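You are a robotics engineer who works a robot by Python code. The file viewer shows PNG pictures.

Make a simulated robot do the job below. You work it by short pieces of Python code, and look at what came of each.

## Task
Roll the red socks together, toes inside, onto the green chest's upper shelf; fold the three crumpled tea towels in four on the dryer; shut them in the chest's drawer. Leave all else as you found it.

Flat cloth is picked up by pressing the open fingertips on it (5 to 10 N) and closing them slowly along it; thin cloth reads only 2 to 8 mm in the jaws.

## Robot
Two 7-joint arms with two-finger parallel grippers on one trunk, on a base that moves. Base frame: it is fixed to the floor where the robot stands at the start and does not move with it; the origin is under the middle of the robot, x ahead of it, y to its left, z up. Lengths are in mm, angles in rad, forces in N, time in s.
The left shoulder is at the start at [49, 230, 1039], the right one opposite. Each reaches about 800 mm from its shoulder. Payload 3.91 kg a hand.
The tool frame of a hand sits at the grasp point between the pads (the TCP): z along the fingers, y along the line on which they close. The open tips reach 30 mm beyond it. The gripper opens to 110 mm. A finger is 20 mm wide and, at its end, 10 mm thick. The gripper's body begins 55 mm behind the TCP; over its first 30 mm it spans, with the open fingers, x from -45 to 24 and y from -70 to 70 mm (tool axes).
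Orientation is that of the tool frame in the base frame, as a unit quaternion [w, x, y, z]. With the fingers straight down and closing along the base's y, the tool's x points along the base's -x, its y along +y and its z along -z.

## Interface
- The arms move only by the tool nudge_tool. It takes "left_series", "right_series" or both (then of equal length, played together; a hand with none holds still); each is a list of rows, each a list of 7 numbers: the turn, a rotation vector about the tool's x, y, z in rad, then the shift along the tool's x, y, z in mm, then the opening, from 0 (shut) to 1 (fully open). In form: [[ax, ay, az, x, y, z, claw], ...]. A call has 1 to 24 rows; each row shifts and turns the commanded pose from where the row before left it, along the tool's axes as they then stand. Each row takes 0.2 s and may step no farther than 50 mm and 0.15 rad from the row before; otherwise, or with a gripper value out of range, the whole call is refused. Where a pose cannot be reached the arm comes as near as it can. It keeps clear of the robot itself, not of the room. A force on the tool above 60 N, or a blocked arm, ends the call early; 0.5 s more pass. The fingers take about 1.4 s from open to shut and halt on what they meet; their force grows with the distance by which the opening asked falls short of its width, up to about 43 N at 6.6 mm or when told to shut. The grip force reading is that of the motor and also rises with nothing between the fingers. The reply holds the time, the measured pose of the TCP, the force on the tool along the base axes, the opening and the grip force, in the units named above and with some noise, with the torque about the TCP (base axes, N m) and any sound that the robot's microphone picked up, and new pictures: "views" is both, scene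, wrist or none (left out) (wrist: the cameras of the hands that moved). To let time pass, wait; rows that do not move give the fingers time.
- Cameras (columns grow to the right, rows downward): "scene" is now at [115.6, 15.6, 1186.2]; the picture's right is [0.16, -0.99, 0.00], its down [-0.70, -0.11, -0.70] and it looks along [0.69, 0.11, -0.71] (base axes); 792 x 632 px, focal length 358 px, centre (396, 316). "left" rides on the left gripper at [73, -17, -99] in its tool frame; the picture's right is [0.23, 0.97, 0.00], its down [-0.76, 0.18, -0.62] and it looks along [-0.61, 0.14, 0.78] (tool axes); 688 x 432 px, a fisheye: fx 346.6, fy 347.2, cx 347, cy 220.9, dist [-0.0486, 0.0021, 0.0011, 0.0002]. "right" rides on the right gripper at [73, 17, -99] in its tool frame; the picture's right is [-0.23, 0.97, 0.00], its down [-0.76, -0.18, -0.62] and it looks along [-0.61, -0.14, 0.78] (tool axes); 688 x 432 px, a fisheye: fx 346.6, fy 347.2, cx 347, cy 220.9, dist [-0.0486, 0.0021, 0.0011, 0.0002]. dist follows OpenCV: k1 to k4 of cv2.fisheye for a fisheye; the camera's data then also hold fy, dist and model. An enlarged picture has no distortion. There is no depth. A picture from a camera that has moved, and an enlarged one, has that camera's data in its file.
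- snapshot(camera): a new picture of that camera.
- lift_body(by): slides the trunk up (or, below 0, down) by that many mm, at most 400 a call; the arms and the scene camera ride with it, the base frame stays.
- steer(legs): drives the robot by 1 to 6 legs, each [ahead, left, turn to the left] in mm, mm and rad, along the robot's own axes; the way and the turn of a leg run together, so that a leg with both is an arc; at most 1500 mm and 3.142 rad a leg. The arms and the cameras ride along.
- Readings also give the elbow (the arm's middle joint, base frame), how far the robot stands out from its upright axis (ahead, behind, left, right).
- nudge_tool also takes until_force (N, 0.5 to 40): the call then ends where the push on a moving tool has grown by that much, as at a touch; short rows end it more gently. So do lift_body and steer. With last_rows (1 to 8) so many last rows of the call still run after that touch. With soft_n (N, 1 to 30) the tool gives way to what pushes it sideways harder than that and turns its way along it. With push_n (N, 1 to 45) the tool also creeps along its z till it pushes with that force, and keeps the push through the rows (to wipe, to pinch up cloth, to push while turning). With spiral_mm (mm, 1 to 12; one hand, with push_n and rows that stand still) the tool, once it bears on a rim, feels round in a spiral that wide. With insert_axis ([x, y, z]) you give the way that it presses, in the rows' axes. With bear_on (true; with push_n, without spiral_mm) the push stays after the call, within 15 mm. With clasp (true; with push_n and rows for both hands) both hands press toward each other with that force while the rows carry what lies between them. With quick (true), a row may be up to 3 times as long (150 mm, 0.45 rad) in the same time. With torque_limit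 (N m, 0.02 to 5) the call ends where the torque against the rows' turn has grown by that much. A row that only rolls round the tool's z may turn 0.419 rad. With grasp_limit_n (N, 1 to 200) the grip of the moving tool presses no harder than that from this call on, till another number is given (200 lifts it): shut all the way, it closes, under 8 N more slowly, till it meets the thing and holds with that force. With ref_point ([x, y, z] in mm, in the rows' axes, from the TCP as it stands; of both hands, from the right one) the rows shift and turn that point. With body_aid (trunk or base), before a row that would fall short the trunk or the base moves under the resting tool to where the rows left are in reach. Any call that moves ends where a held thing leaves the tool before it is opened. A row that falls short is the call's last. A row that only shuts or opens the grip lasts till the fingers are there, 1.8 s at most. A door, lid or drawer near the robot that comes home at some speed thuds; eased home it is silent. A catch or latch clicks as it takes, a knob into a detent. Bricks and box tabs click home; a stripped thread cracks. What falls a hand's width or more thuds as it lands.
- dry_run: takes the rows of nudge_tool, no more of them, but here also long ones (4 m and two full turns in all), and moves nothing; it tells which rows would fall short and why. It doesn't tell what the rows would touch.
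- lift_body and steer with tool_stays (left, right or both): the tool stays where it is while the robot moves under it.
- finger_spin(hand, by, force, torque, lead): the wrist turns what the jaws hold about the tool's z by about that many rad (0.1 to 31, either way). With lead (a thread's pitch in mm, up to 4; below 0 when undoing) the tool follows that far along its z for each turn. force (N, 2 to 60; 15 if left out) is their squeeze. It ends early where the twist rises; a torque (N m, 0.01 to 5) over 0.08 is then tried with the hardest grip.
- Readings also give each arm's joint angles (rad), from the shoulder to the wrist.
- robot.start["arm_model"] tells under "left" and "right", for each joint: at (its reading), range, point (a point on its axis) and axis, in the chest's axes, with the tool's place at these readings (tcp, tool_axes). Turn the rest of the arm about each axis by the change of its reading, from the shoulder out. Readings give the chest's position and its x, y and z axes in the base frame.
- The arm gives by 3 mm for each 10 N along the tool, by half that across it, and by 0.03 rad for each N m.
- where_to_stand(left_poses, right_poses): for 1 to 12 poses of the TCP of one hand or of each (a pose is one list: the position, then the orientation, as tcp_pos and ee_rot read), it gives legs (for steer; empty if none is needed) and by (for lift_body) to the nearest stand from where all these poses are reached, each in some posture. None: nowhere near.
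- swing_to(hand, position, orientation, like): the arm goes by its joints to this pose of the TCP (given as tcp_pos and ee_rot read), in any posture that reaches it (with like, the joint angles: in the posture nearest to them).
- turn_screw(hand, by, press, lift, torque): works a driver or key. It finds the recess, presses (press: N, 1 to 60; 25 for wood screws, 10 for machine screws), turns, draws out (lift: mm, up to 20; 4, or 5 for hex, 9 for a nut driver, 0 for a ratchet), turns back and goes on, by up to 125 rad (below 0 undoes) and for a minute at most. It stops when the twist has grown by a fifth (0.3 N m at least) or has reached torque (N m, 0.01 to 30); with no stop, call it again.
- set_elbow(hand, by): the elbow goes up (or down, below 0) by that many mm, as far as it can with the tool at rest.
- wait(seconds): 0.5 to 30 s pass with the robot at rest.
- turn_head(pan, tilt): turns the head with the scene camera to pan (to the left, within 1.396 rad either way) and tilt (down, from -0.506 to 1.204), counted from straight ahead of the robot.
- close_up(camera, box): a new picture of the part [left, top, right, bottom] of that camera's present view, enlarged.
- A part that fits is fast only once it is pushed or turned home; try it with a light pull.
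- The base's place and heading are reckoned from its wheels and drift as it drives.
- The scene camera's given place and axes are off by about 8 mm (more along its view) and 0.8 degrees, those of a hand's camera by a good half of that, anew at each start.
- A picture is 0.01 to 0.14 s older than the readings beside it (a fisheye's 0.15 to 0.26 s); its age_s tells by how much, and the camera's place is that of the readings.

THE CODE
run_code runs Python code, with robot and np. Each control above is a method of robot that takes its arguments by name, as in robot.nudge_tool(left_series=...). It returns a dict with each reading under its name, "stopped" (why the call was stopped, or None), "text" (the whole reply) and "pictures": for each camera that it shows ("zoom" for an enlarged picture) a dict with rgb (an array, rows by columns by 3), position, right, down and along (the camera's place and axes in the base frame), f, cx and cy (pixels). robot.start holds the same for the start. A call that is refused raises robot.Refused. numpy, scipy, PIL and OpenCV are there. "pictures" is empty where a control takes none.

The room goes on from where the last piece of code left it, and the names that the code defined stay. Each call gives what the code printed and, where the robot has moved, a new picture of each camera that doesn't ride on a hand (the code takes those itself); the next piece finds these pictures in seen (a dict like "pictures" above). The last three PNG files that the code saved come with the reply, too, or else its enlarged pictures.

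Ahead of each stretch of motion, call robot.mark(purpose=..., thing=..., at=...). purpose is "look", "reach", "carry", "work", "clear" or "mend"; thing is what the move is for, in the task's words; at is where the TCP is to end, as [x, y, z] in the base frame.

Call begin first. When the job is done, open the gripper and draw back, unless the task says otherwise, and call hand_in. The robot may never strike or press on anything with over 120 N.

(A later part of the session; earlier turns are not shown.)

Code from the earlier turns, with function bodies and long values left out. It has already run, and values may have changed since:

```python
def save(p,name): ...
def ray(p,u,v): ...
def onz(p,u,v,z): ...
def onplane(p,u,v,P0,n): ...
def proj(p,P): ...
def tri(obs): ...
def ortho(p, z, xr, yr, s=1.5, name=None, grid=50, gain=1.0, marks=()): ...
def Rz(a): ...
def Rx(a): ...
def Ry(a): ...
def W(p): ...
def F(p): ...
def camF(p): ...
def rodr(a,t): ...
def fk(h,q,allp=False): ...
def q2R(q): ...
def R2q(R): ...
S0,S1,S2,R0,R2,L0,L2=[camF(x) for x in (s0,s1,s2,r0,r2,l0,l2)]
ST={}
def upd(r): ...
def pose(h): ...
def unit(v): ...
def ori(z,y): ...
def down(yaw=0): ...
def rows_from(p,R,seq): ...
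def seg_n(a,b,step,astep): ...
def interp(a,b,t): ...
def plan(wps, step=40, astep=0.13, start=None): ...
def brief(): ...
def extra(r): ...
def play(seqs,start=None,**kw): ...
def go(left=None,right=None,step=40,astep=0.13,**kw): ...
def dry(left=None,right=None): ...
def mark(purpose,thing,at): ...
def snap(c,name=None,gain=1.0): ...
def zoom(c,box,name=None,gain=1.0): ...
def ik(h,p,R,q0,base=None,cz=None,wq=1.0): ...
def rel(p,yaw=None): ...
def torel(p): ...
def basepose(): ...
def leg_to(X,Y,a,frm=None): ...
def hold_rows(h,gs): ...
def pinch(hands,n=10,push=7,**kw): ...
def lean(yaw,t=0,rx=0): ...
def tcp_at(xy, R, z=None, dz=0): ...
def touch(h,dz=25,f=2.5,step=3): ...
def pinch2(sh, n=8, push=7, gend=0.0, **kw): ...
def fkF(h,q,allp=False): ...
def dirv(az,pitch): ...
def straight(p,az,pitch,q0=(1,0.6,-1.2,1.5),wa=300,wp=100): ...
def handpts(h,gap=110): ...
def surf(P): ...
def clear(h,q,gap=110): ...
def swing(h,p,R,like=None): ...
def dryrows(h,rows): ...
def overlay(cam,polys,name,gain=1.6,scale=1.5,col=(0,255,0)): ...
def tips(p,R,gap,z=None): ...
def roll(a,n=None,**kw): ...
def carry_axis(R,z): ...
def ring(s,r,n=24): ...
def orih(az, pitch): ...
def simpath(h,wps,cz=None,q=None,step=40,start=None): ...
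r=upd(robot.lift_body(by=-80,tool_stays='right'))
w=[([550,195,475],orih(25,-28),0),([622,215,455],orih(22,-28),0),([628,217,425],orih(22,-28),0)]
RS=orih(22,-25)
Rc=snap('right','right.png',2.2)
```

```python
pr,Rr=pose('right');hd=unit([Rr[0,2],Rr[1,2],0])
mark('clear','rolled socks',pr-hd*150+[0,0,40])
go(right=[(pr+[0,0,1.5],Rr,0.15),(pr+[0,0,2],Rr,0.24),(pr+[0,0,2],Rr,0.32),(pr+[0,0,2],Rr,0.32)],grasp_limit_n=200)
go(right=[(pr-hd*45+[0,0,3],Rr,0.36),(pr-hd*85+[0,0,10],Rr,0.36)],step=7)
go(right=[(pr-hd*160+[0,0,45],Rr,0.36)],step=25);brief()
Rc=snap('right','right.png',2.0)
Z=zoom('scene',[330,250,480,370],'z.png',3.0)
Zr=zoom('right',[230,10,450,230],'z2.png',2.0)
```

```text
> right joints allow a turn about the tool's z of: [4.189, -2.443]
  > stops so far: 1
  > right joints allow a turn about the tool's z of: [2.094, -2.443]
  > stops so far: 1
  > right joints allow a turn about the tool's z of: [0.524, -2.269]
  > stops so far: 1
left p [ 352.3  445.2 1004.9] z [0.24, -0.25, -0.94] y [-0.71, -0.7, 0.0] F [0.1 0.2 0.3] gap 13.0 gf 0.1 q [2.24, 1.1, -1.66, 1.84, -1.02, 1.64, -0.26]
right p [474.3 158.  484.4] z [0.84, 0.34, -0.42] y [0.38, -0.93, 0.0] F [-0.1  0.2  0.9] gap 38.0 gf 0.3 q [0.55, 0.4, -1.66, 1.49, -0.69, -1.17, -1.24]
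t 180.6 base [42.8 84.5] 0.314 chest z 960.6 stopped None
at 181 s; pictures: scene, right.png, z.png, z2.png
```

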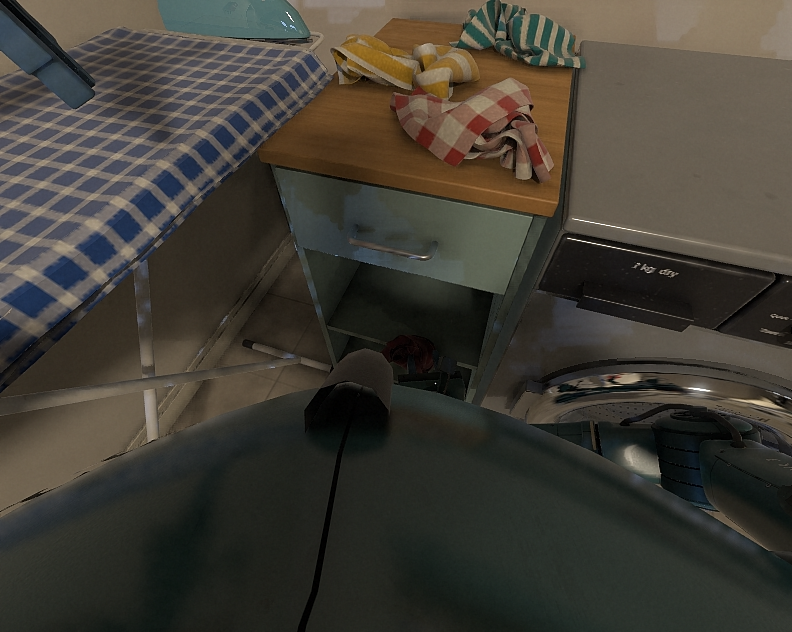

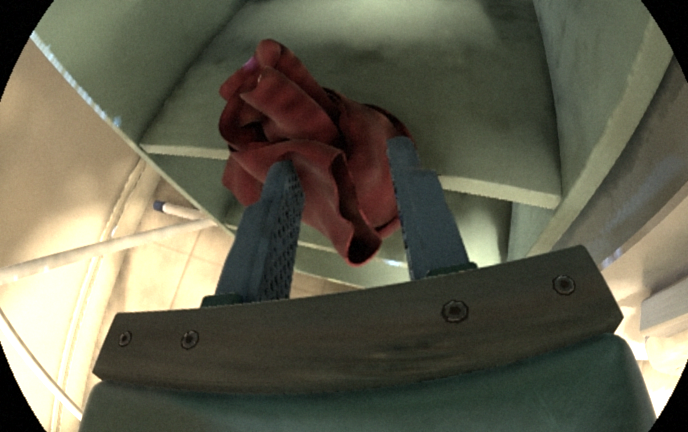

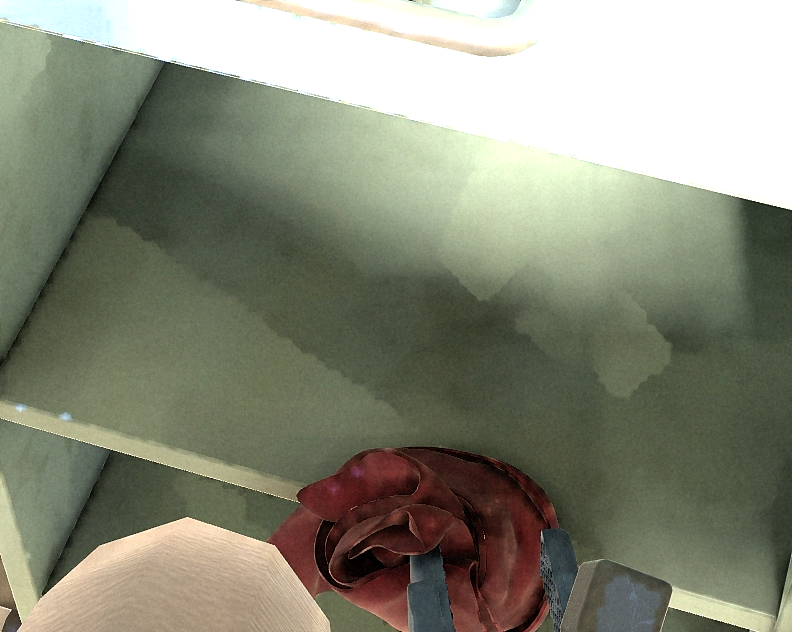

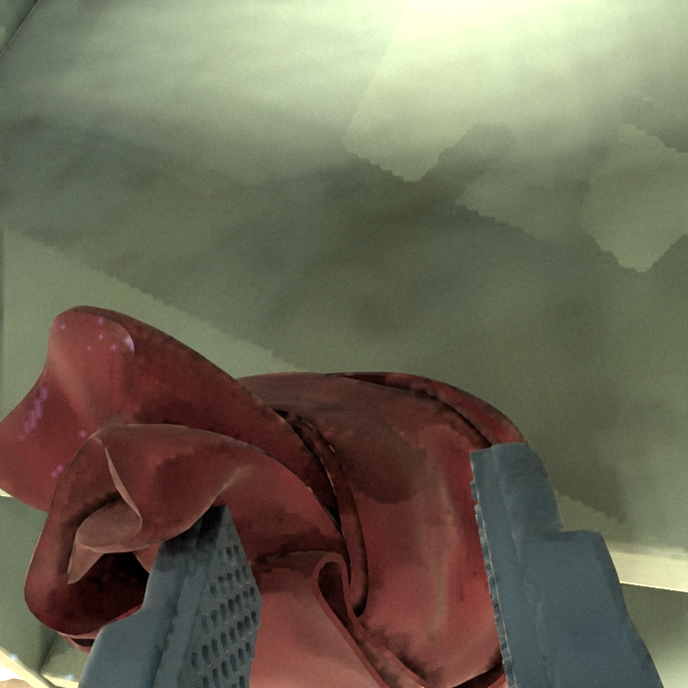

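```python
Zr=zoom('right',[190,20,450,290],'z2.png',2.2)
Z=zoom('scene',[370,320,460,392],'z.png',3.5)
Lc=snap('left');Zl=zoom('left',[320,0,480,110],'left.png',2.0)
```

```text
at 182 s; pictures: z2.png, z.png, left.png
```

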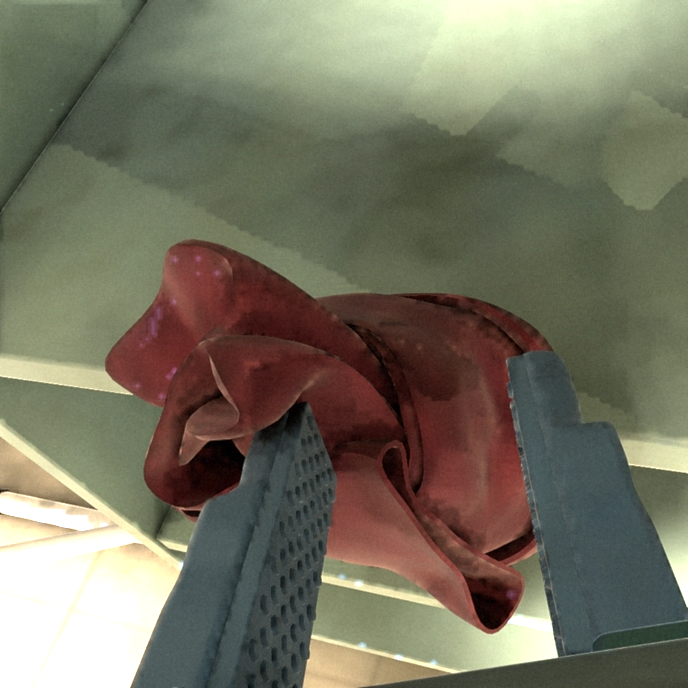

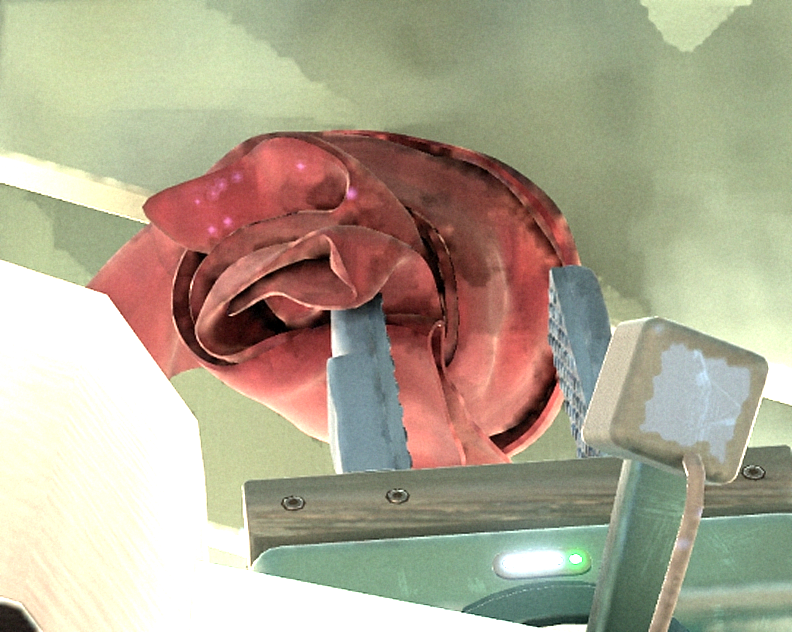

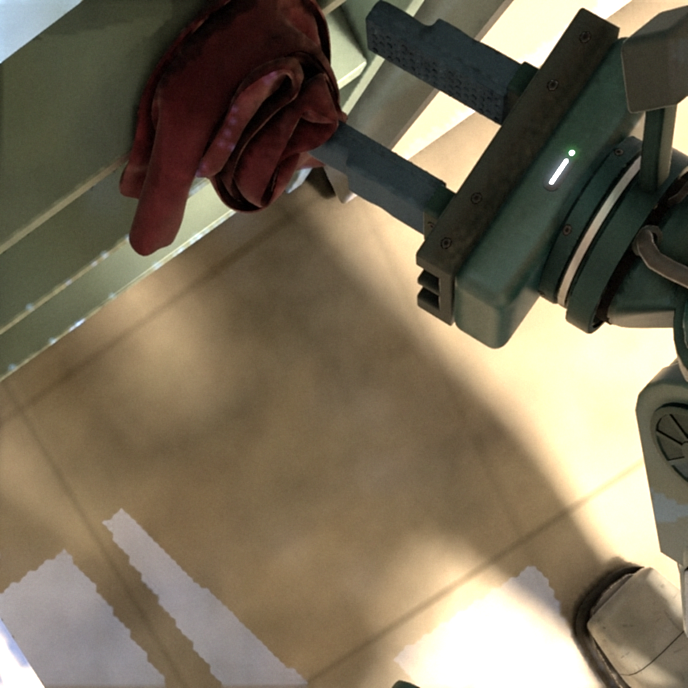

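```python
pr,Rr=pose('right')
def tl(P): return Rr.T@(np.array(P)-pr)
for nm,o in [('ltip',[(Z,380,297),(Zr,304,403),(Zl,345,122)]),('rtip',[(Z,551,268),(Zr,508,358),(Zl,378,2)]),
             ('cuff corner',[(Z,143,205),(Zr,105,365)]),('core tip',[(Z,230,315),(Zr,180,467)]),('core top',[(Z,333,235),(Zr,208,345)]),
             ('flap top',[(Z,438,322),(Zr,393,443)]),('B left end',[(Z,88,290),(Zl,147,252)]),('far rim',[(Z,470,155),(Zr,480,303)]),('right rim',[(Z,575,262),(Zr,553,352)]),('low rim',[(Z,510,452),(Zr,500,565)])]:
    X,e=tri(o);print(nm,X,'tool',tl(X),np.round(e,1))
print('edge',onz(Zl,0,250,418),onz(Zl,120,170,418),onz(Z,0,153,418),onz(Z,792,388,418),onz(Zr,0,354,418),onz(Zr,688,448,418))
```

```text
ltip [483.5 185.9 494.4] tool [ 17.2 -22.2  13.1] [3.6 4.6 2.2]
rtip [509.2 152.2 486.7] tool [14.8 18.6 26.3] [5.3 1.3 6.2]
cuff corner [501.  250.1 474.9] tool [ 16.6 -75.   58.1] [1.6 1.6]
core tip [482.3 223.5 468.1] tool [ -1.2 -57.5  36.1] [0.7 0.7]
core top [491.4 202.3 500.9] tool [ 28.7 -34.4  22.7] [1.3 1.3]
flap top [498.5 178.5 462.9] tool [-6.8 -9.7 36.5] [1.2 1.2]
B left end [501.2 269.7 417.3] tool [-32.5 -93.2  89.3] [3.9 3.9]
far rim [568.7 184.9 427.1] tool [-11.   11.  112.7] [3.9 3.9]
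right rim [520.7 149.9 469.5] tool [ 3.3 25.1 42.5] [3.2 3.2]
low rim [491.9 157.1 421.3] tool [-50.5   7.5  41. ] [0.3 0.3]
edge [539.2 336.9 418. ] [535.9 264.9 418. ] [534.9 301.9 418. ] [530.8  96.7 418. ] [538.9 362.5 418. ] [536.7 116.7 418. ]
at 182 s; pictures: none, as the robot has not moved
```

```python
mark('mend','rolled socks',[622,222,442])
go(right=[([500,170,492],Rr,0.36),([570,200,490],Rr,0.36)],step=9);brief()
Zr=zoom('right',[190,20,450,290],'z2.png',2.2)
Z=zoom('scene',[350,260,470,356],'z.png',3.5)
```

```text
> right joints allow a turn about the tool's z of: [2.443, -2.269]
  > stops so far: 1
left p [ 352.2  445.1 1004.9] z [0.24, -0.25, -0.94] y [-0.71, -0.7, 0.0] F [0.2 0.1 0.3] gap 13.0 gf 0.0 q [2.24, 1.1, -1.66, 1.84, -1.02, 1.64, -0.26]
right p [571.3 199.4 489.6] z [0.84, 0.35, -0.42] y [0.38, -0.93, -0.0] F [-0.5  0.5  1.1] gap 38.0 gf 0.1 q [0.68, 0.26, -1.57, 1.18, -0.58, -0.93, -1.26]
t 184.7 base [42.8 84.5] 0.314 chest z 960.6 stopped None
at 185 s; pictures: scene, z2.png, z.png
```

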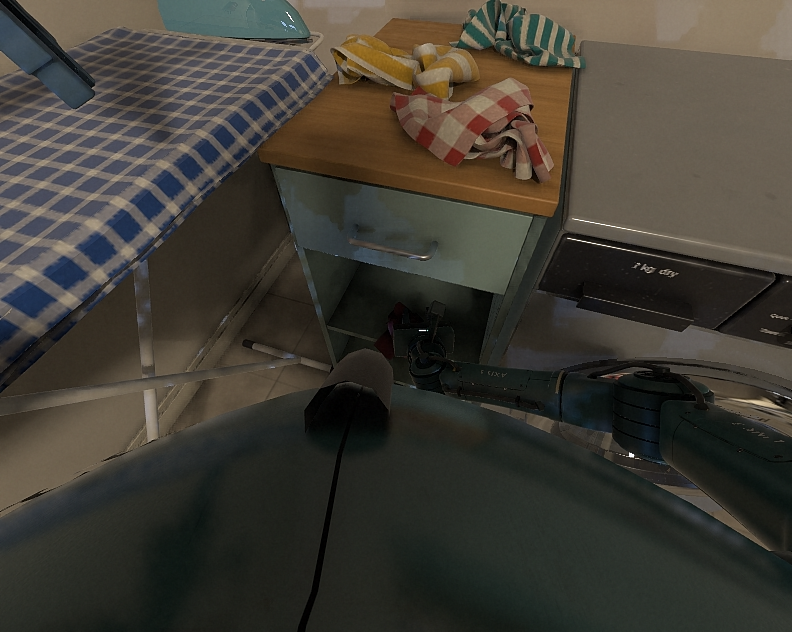

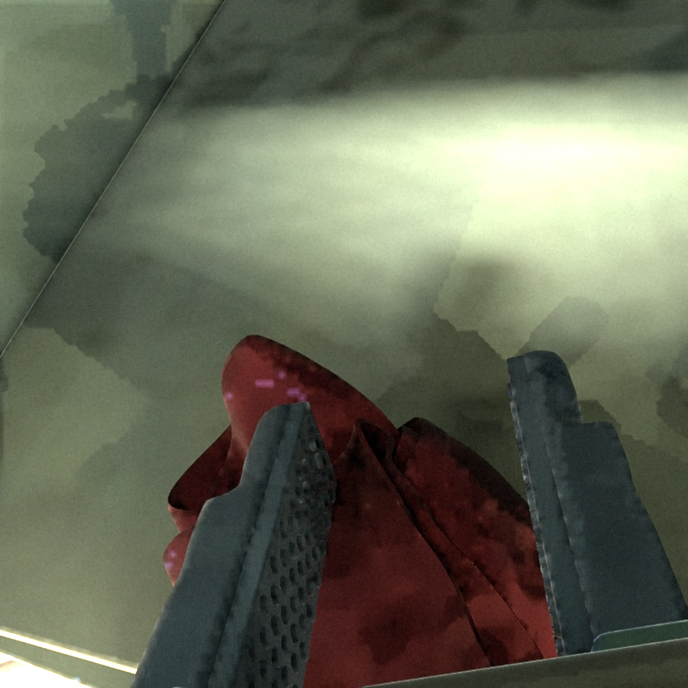

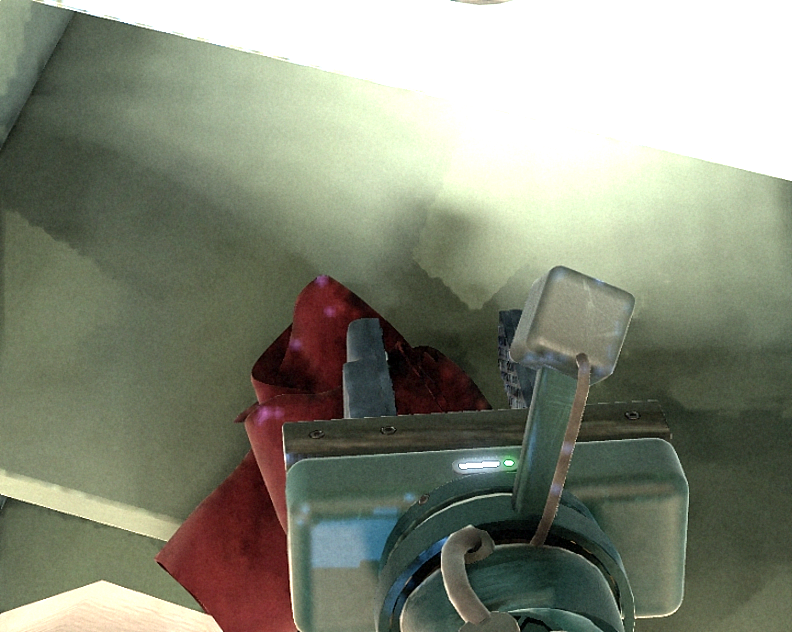

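```python
Zr=zoom('right',[150,100,500,420],'z2.png',2.2)
Z=zoom('scene',[360,290,470,378],'z.png',3.5)
Lc=snap('left');Zl=zoom('left',[290,0,450,90],'left.png',2.5)
```

```text
at 185 s; pictures: z2.png, z.png, left.png
```

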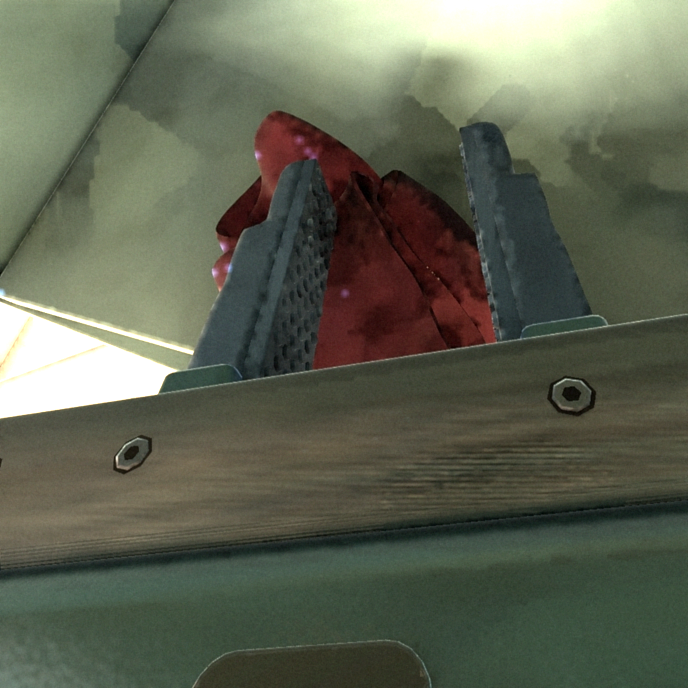

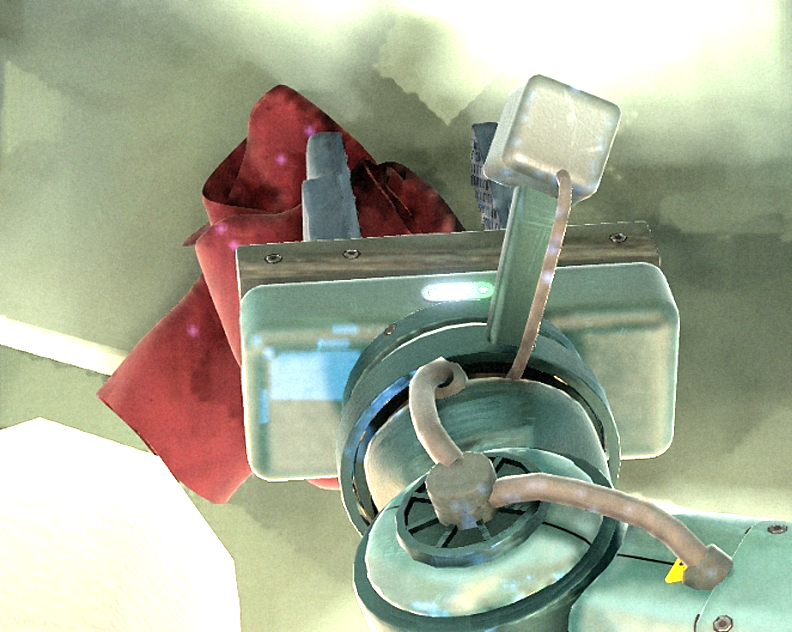

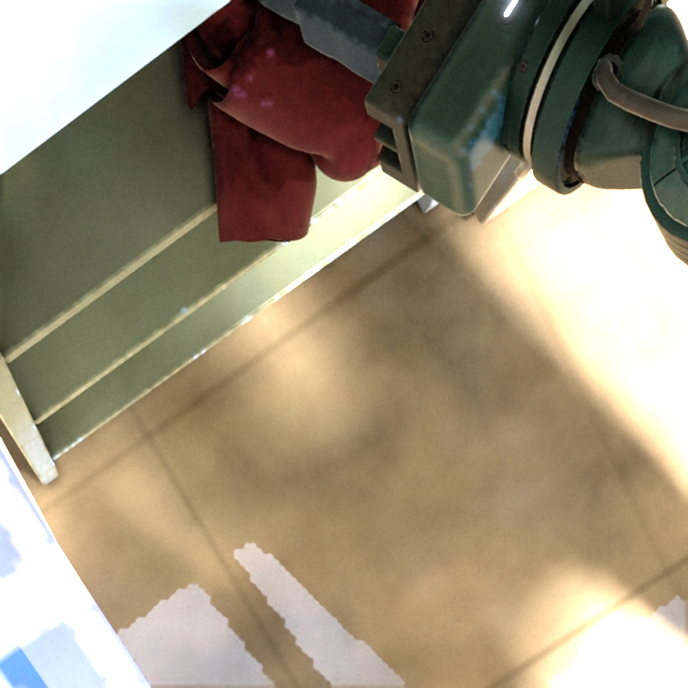

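```python
mark('mend','rolled socks',[520,200,515])
w=[([568,199,503],orih(22,-32),0.36),([515,190,518],orih(18,-45),0.8)]
for o in simpath('right',w,step=20):
    print(o[0],o[1].round(2).tolist(),round(o[2],1),o[4],o[5])
for p_,R_,g_ in plan({'right':w},20)['right']:
    P=p_+handpts('right',88)@R_.T;m=P[:,0]>505;print(P[m][:,2].max().round(),P[:,2].min().round(),end=' | ')
d=dry(right=w)
if d['text'].startswith('every'):
    go(right=w,step=15,astep=0.08);brief();print(F(ST['right_elbow']))
    Rc=snap('right','right.png',2.2)
    Z=zoom('scene',[350,280,480,384],'z.png',3.5)
    Lc=snap('left');Zl=zoom('left',[290,0,450,90],'left.png',2.5)
```

```text
[568. 199. 503.] [0.73, 0.31, -1.57, 1.3, -0.34, -0.96, -1.43] 0.0 [ 377.  -127.9  736.5] [418.6 138.6 603.7]
[550.3 196.  508. ] [0.74, 0.33, -1.56, 1.39, -0.23, -1.04, -1.5] 0.0 [ 378.8 -133.3  738.5] [407.2 141.8 620.6]
[532.7 193.  513. ] [0.74, 0.34, -1.55, 1.47, -0.13, -1.11, -1.55] 0.0 [ 380.  -136.8  739.9] [396.8 145.1 636.9]
[515. 190. 518.] [0.74, 0.35, -1.54, 1.54, -0.03, -1.19, -1.59] 0.0 [ 380.7 -138.8  740.8] [387.2 148.5 652.4]
649.0 479.0 | 657.0 482.0 | 663.0 486.0 | 669.0 490.0 | every row is in reach
  > right joints allow a turn about the tool's z of: [2.094, -2.269]
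  > stops so far: 1
left p [ 352.2  445.2 1004.9] z [0.24, -0.25, -0.94] y [-0.71, -0.7, 0.0] F [0.1 0.1 0.2] gap 13.0 gf 0.1 q [2.24, 1.1, -1.66, 1.84, -1.02, 1.63, -0.26]
right p [514.4 190.1 518. ] z [0.67, 0.22, -0.71] y [0.31, -0.95, 0.0] F [-0.4  0.5  0.9] gap 88.2 gf 0.1 q [0.73, 0.34, -1.53, 1.54, -0.04, -1.19, -1.6]
t 186.5 base [42.8 84.5] 0.314 chest z 961.3 stopped None
[ 379.8 -138.3  740.1]
at 187 s; pictures: scene, right.png, z.png, left.png
```

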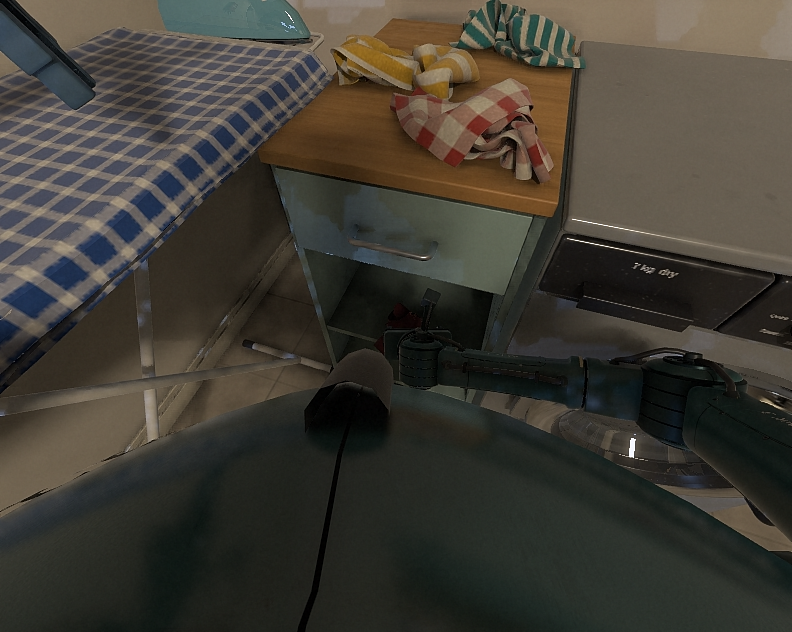

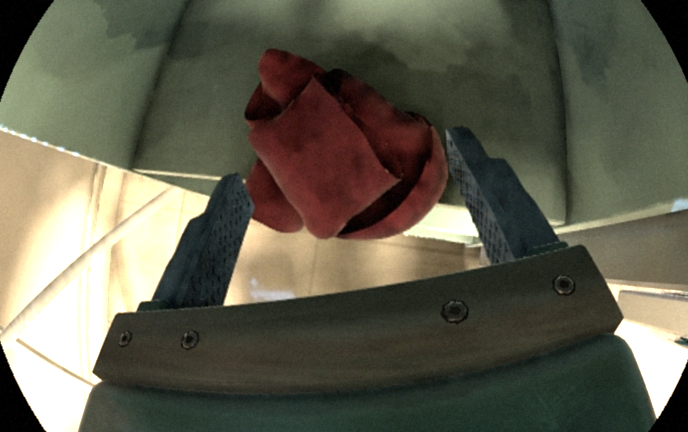

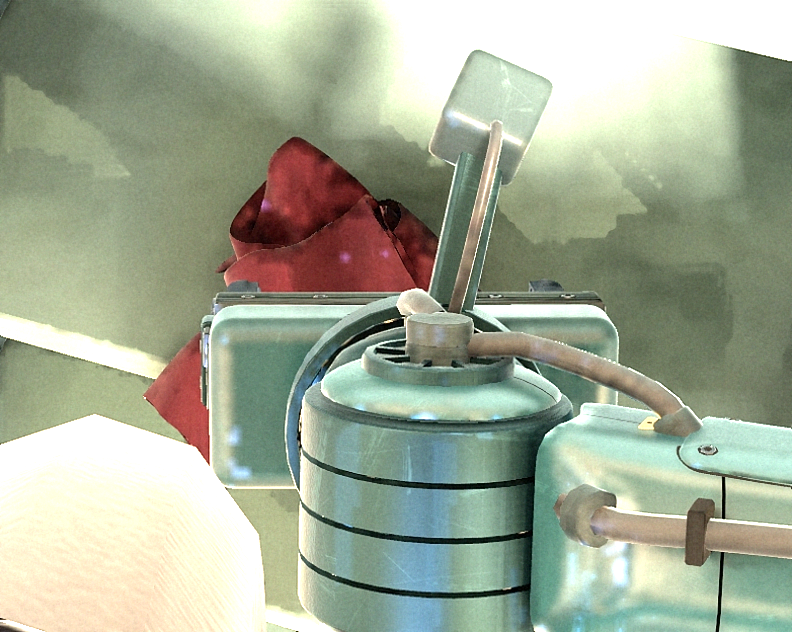

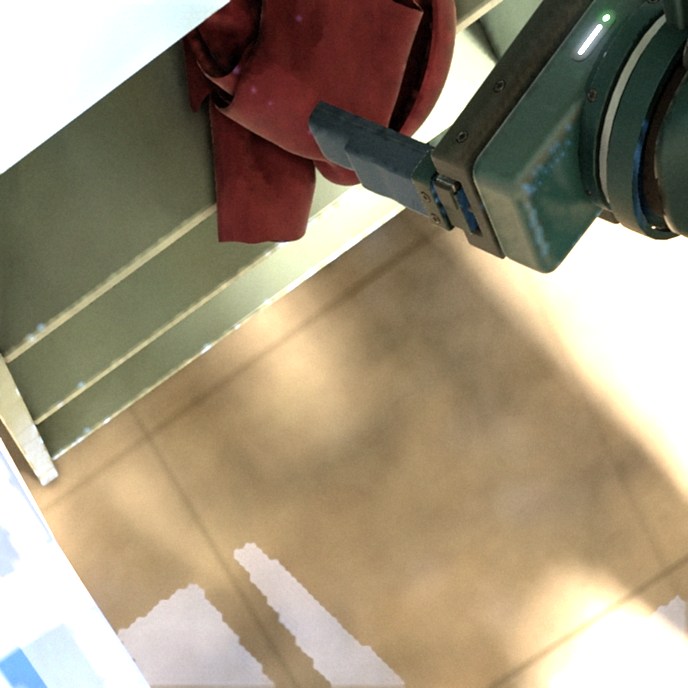

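```python
Zr=zoom('right',[215,30,475,260],'z2.png',2.2)
ortho(Zr,440,(480,660),(110,300),s=4,name='o.png',grid=20,gain=2.2);
for nm,o in [('core end',[(Z,297,137),(Rc,268,49)]),('A cuff c1',[(Z,368,194),(Rc,314,77)]),('A cuff c2',[(Zl,423,10),(Rc,401,177)]),('Bcuff',[(Z,146,397),(Zl,220,240)])]:
    X,e=tri(o);print(nm,X,np.round(e,1))
```

```text
core end [604.2 256.8 482.1] [2.4 2.4]
A cuff c1 [588.1 226.1 479.1] [1.1 1.1]
A cuff c2 [541.1 175.2 469.2] [0.3 0.3]
Bcuff [526.7 288.7 406.2] [1.8 1.8]
at 187 s; pictures: z2.png, o.png
```

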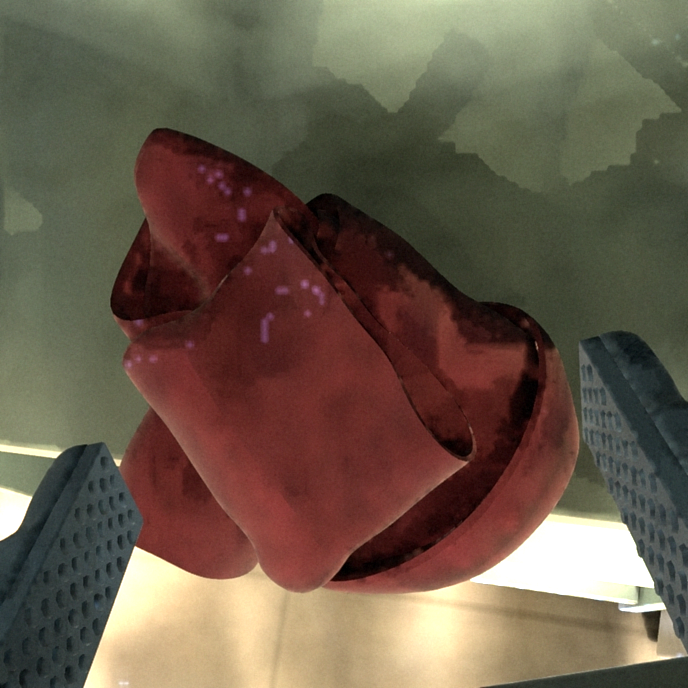

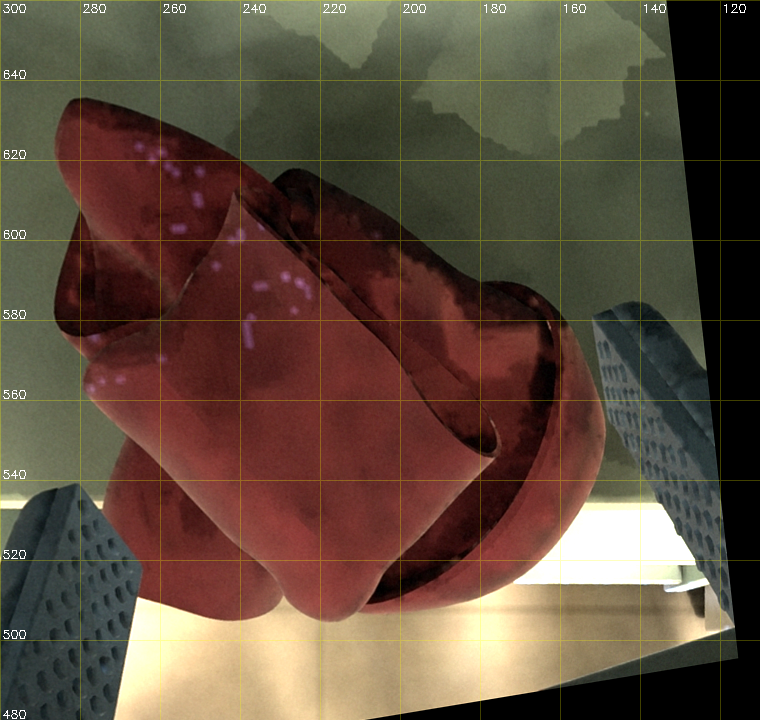

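```python
RP=orih(8,-52);g=0.41
def tip2tcp(t,R): return np.array(t,float)-R[:,2]*30
w=[(tip2tcp([485,205,485],RP),RP,0.5),(tip2tcp([482,208,433],RP),RP,g)]
w2=[(tip2tcp([590,208,431],RP),RP,g)]
for o in simpath('right',w+w2,step=40): print(o[0],o[1].round(2).tolist(),round(o[2],1),o[4],o[5])
d=dry(right=w+w2)
if d['text'].startswith('every'):
    mark('mend','rolled socks',w2[0][0])
    go(right=w,step=18,astep=0.08);print(F(ST['right_elbow']))
    go(right=w2,step=5,until_force=4);brief();print(F(ST['right_elbow']))
    Rc=snap('right','right.png',2.2)
    Z=zoom('scene',[350,260,480,364],'z.png',3.5)
```

```text
[490.6 196.3 513.3] [0.7, 0.29, -1.51, 1.54, -0.01, -1.3, -1.56] 0.0 [ 370.1 -123.5  730.6] [367.9 167.7 655.6]
[466.7 202.4 508.6] [0.67, 0.23, -1.49, 1.52, 0.02, -1.4, -1.52] 0.0 [ 359.8 -107.6  721.8] [350.9 186.2 658.4]
[465.2 203.9 482.6] [0.65, 0.2, -1.51, 1.43, -0.0, -1.34, -1.5] 0.0 [ 351.9 -101.2  715.9] [349.4 187.7 632.4]
[463.7 205.4 456.6] [0.62, 0.17, -1.52, 1.33, -0.03, -1.27, -1.47] 0.0 [343.4 -92.9 710.3] [347.9 189.2 606.4]
[499.7 205.4 456. ] [0.67, 0.16, -1.5, 1.24, 0.01, -1.19, -1.51] 0.0 [353.6 -87.9 718.5] [383.9 189.2 605.7]
[535.7 205.4 455.3] [0.71, 0.14, -1.47, 1.13, 0.06, -1.1, -1.56] 0.0 [362.4 -79.6 727. ] [419.9 189.2 605.1]
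[571.7 205.4 454.6] [0.75, 0.11, -1.45, 0.99, 0.11, -1.0, -1.62] 0.0 [369.6 -67.1 735.8] [455.9 189.2 604.4]
every row is in reach
  > right joints allow a turn about the tool's z of: [1.222, -2.269]
  > stops so far: 1
[343.6 -92.1 709.9]
  > right joints allow a turn about the tool's z of: [2.443, -1.92]
  > stops so far: 1
left p [ 352.2  445.2 1004.9] z [0.24, -0.25, -0.94] y [-0.71, -0.7, 0.0] F [0.1 0.2 0.2] gap 13.0 gf 0.1 q [2.24, 1.1, -1.66, 1.84, -1.02, 1.63, -0.26]
right p [572.9 205.4 454.5] z [0.61, 0.09, -0.79] y [0.14, -0.99, -0.0] F [-0.3  0.2  0.9] gap 45.2 gf 0.0 q [0.75, 0.11, -1.44, 0.99, 0.11, -1.0, -1.63]
t 192.9 base [42.8 84.5] 0.314 chest z 961.3 stopped None
[369.7 -66.5 734.9]
at 193 s; pictures: scene, right.png, z.png
```

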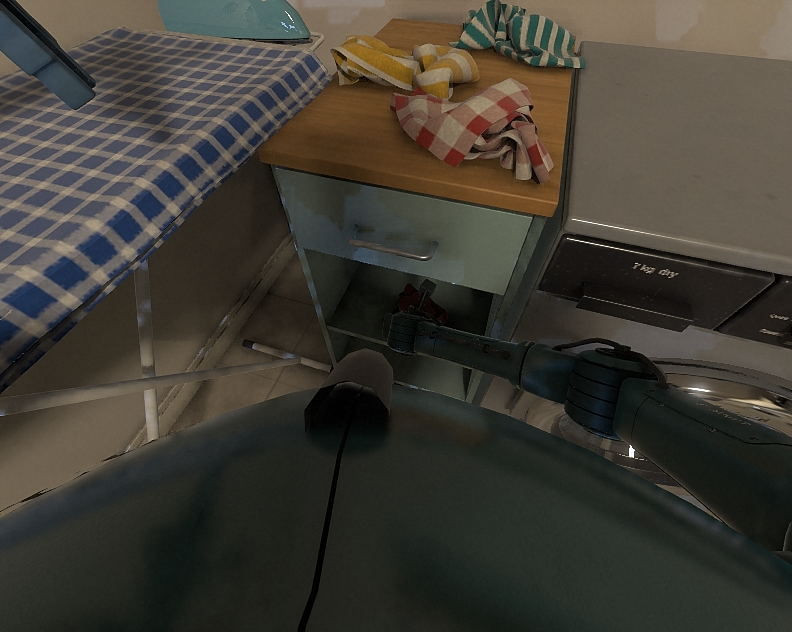

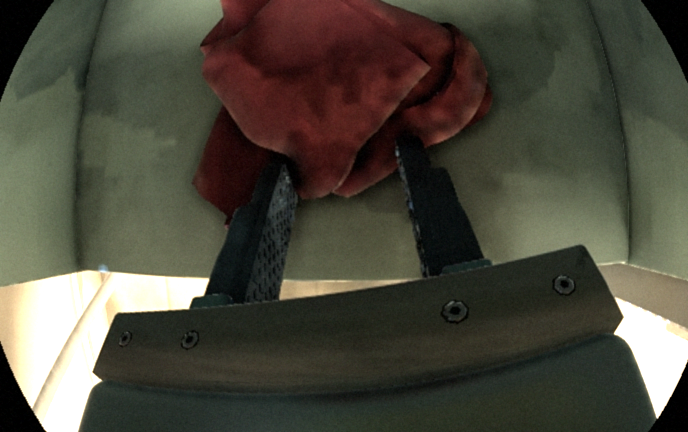

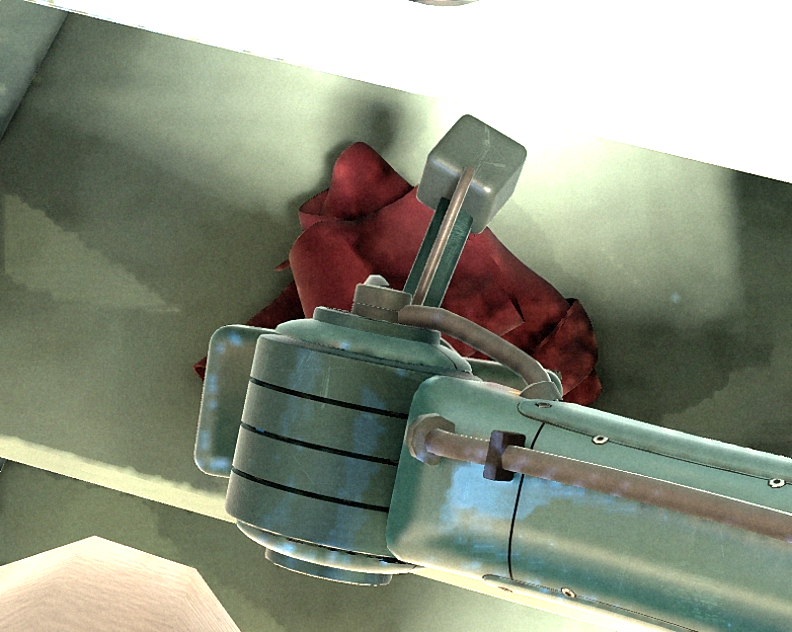

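```python
pr,Rr=pose('right')
mark('clear','rolled socks',[480,195,500])
go(right=[(pr+[-25,-3,3],Rr,g)],step=6)
Rc=snap('right','right.png',2.2)
```

```text
> right joints allow a turn about the tool's z of: [1.92, -2.094]
  > stops so far: 1
at 195 s; pictures: scene, right.png
```

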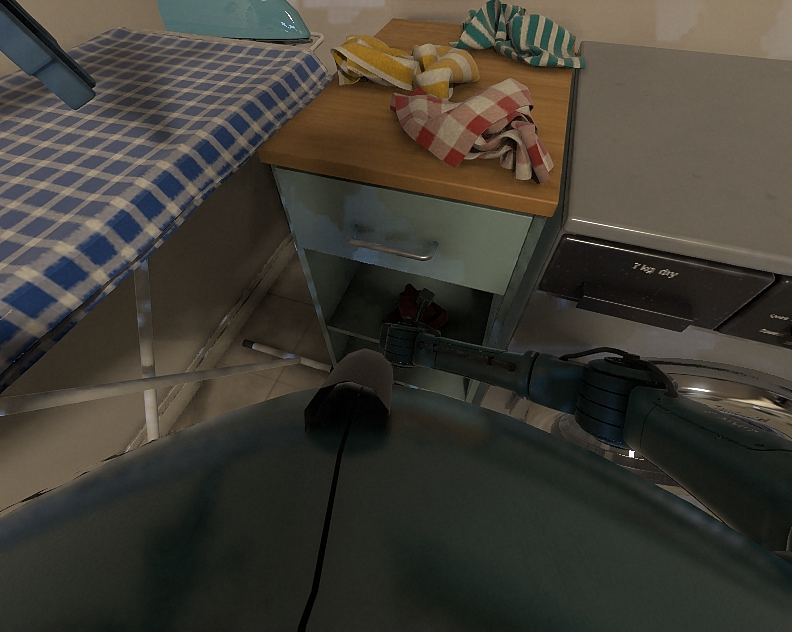

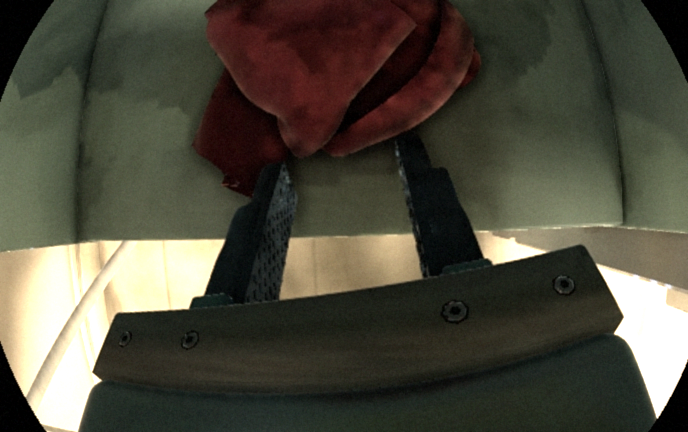

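```python
go(right=[([505,198,475],orih(12,-45),g),([465,185,515],orih(20,-32),g)],step=20);brief()
Rc=snap('right');Zr=zoom('right',[230,0,450,190],'z2.png',2.0)
Z=zoom('scene',[360,265,470,353],'z.png',3.5)
```

```text
> right joints allow a turn about the tool's z of: [1.571, -2.269]
  > stops so far: 1
left p [ 352.3  445.2 1005. ] z [0.24, -0.25, -0.94] y [-0.71, -0.7, 0.0] F [0.2 0.1 0.2] gap 13.0 gf 0.0 q [2.24, 1.1, -1.66, 1.84, -1.02, 1.64, -0.26]
right p [465.  184.1 515.1] z [0.8, 0.29, -0.53] y [0.34, -0.94, -0.01] F [-0.2  0.4  0.8] gap 45.2 gf 0.1 q [0.64, 0.35, -1.66, 1.61, -0.43, -1.28, -1.38]
t 196.2 base [42.8 84.5] 0.314 chest z 960.8 stopped None
at 196 s; pictures: scene, z2.png, z.png
```

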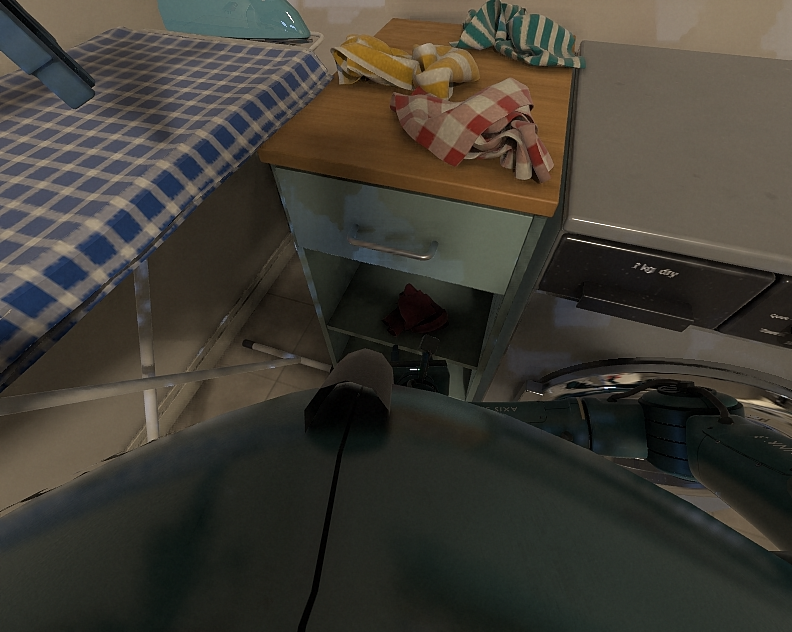

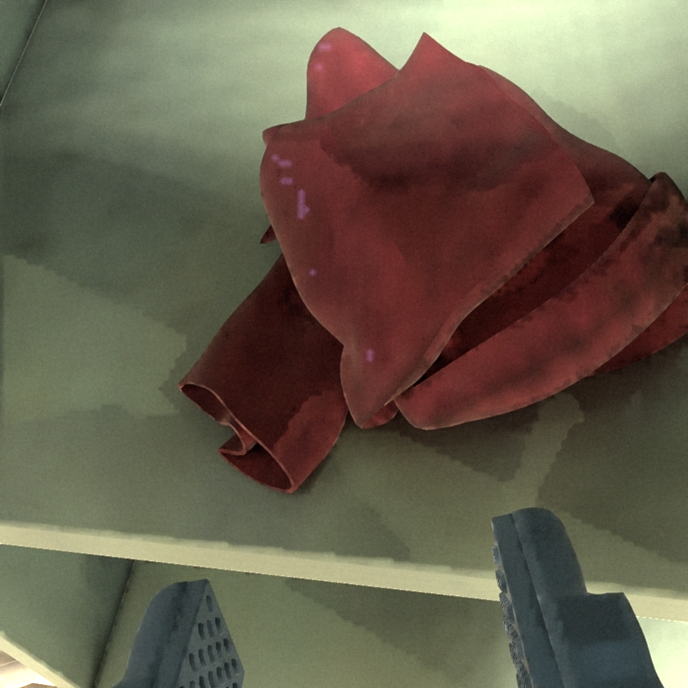

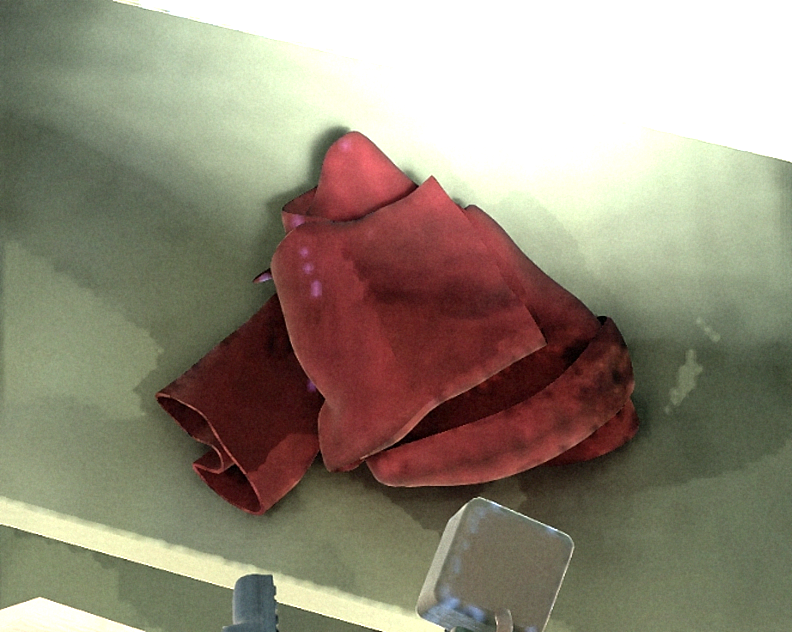

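```python
for nm,o in [('Ac1',[(Zr,424,33),(Z,432,177)]),('Ac2',[(Zr,592,203),(Z,546,345)]),('core',[(Zr,338,28),(Z,352,131)]),('Bc1',[(Zr,180,387),(Z,157,396)]),('Bc2',[(Zr,292,492),(Z,258,515)]),('rim',[(Zr,660,174),(Z,606,317)]),('lowA',[(Zr,362,427),(Z,332,470)]),('leftA',[(Zr,264,135),(Z,283,240)])]:
    X,e=tri(o);print(nm,X,np.round(e,1),[onz(o[0][0],*o[0][1:],z)[:2] for z in(425,450,475)])
ortho(Z,450,(500,740),(110,330),s=3.5,name='o.png',grid=20,gain=3.2);
print(onz(Z,0,497,418),onz(Zr,0,523,418),onz(Zr,688,597,418))
```

```text
Ac1 [648.3 220.2 484.8] [1.3 1.3] [array([740.3, 246.7]), array([702.2, 235.2]), array([664.1, 223.6])]
Ac2 [599.6 172.1 480.4] [0.6 0.6] [array([663.2, 178.5]), array([634.5, 175.3]), array([605.8, 172.1])]
core [669.1 251.  473.1] [2.1 2.1] [array([745.4, 279.5]), array([706.7, 263.9]), array([668. , 248.4])]
Bc1 [580.1 287.9 433.4] [2.3 2.3] [array([589.6, 293.9]), array([569.9, 276.6]), array([550.2, 259.3])]
Bc2 [551.3 245.8 427.8] [2.3 2.3] [array([555.7, 247.5]), array([540.2, 235.8]), array([524.6, 224.2])]
rim [627.5 159.  464. ] [0.3 0.3] [array([674.3, 160.2]), array([644.2, 159.2]), array([614.2, 158.3])]
lowA [565.7 226.3 440.1] [2. 2.] [array([579.1, 231.7]), array([560.7, 222. ]), array([542.3, 212.3])]
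leftA [613.7 255.1 484.3] [3.9 3.9] [array([694.9, 294.3]), array([662.3, 276.9]), array([629.8, 259.6])]
[536.1 326.3 418. ] [539.9 345.7 418. ] [539.1 135.9 418. ]
at 196 s; pictures: o.png
```

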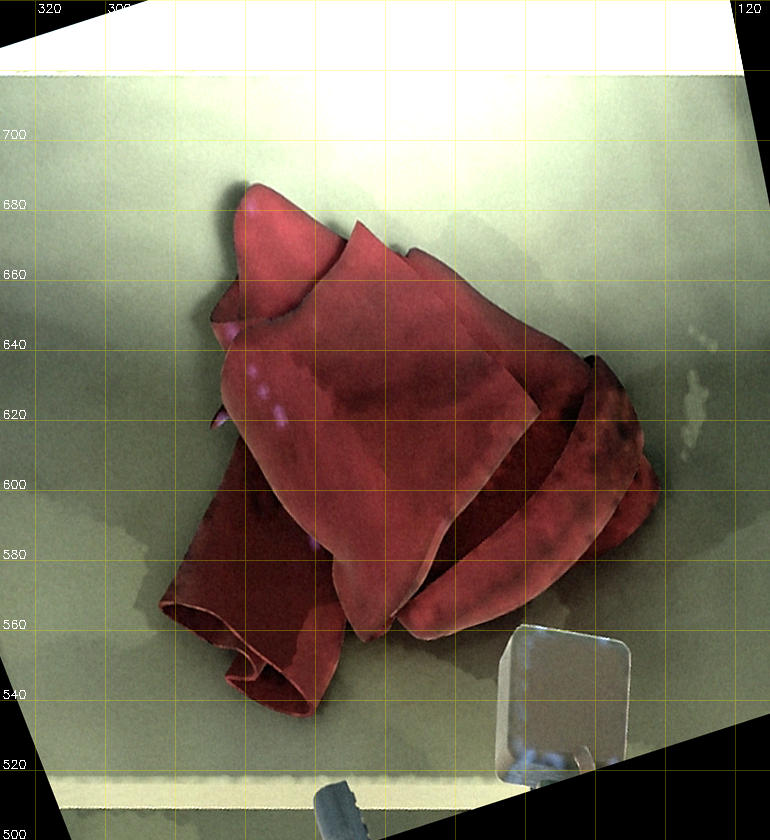

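```python
RP=orih(25,-38);g=0.15
w=[(tip2tcp([570,185,496],RP),RP,g),(tip2tcp([630,196,494],RP),RP,g),(tip2tcp([630,198,468],RP),RP,g)]
w2=[(tip2tcp([613,250,466],RP),RP,g)];w3=[(tip2tcp([596,302,462],RP),RP,g)]
for o in simpath('right',w+w2+w3,step=60): print(o[0],o[1].round(2).tolist(),round(o[2],1),o[4],o[5])
for p_,R_,g_ in plan({'right':w},30)['right']:
    P=p_+handpts('right',20)@R_.T;m=P[:,0]>505;print(P[m][:,2].max().round() if m.any() else None,end=' | ')
d=dry(right=w+w2+w3)
if d['text'].startswith('every'):
    mark('mend','rolled socks',w3[0][0])
    go(right=w,step=15,astep=0.08)
    Rc=snap('right','right0.png',2.2)
    go(right=w2,step=6);brief()
    Rc=snap('right','right.png',2.2)
    Z=zoom('scene',[340,260,470,364],'z.png',3.5)
```

```text
[506.8 179.6 514.8] [0.71, 0.4, -1.63, 1.57, -0.3, -1.14, -1.44] 0.0 [ 375.2 -158.   738.2] [363.  119.7 623.6]
[548.6 175.  514.5] [0.79, 0.43, -1.62, 1.5, -0.17, -0.98, -1.52] 0.0 [ 391.8 -161.1  756. ] [412.9 111.8 631.5]
[578.6 180.5 513.5] [0.83, 0.4, -1.61, 1.39, -0.12, -0.9, -1.54] 0.0 [ 398.3 -149.7  761.4] [442.9 117.2 630.5]
[608.6 186.  512.5] [0.86, 0.36, -1.6, 1.27, -0.08, -0.82, -1.57] 0.0 [ 403.9 -135.8  766.6] [472.9 122.7 629.5]
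[608.6 188.  486.5] [0.83, 0.31, -1.61, 1.16, -0.14, -0.76, -1.52] 0.0 [ 395.2 -122.8  755.5] [472.9 124.7 603.5]
[591.6 240.  484.5] [0.82, 0.16, -1.61, 1.03, -0.13, -0.79, -1.53] 0.0 [385.2 -75.6 748.9] [455.9 176.7 601.5]
[574.6 292.  480.5] [0.81, -0.03, -1.61, 0.84, -0.13, -0.78, -1.52] 0.0 [365.8 -21.6 747.2] [438.9 228.7 597.5]
507.0 | 663.0 | 664.0 | 663.0 | 662.0 | 662.0 | 636.0 | every row is in reach
  > right joints allow a turn about the tool's z of: [2.443, -2.269]
  > stops so far: 1
  > right joints allow a turn about the tool's z of: [2.094, -2.094]
  > stops so far: 1
left p [ 352.2  445.1 1005. ] z [0.24, -0.25, -0.94] y [-0.71, -0.7, 0.0] F [-0.1 -0.1  0. ] gap 13.0 gf 0.1 q [2.24, 1.1, -1.66, 1.84, -1.02, 1.64, -0.26]
right p [591.9 239.2 485.2] z [0.71, 0.33, -0.62] y [0.43, -0.91, 0.0] F [-0.1  0.6  1. ] gap 16.5 gf 0.1 q [0.81, 0.15, -1.59, 1.04, -0.13, -0.79, -1.55]
t 201.4 base [42.8 84.5] 0.314 chest z 960.8 stopped None
at 201 s; pictures: scene, right0.png, right.png, z.png
```

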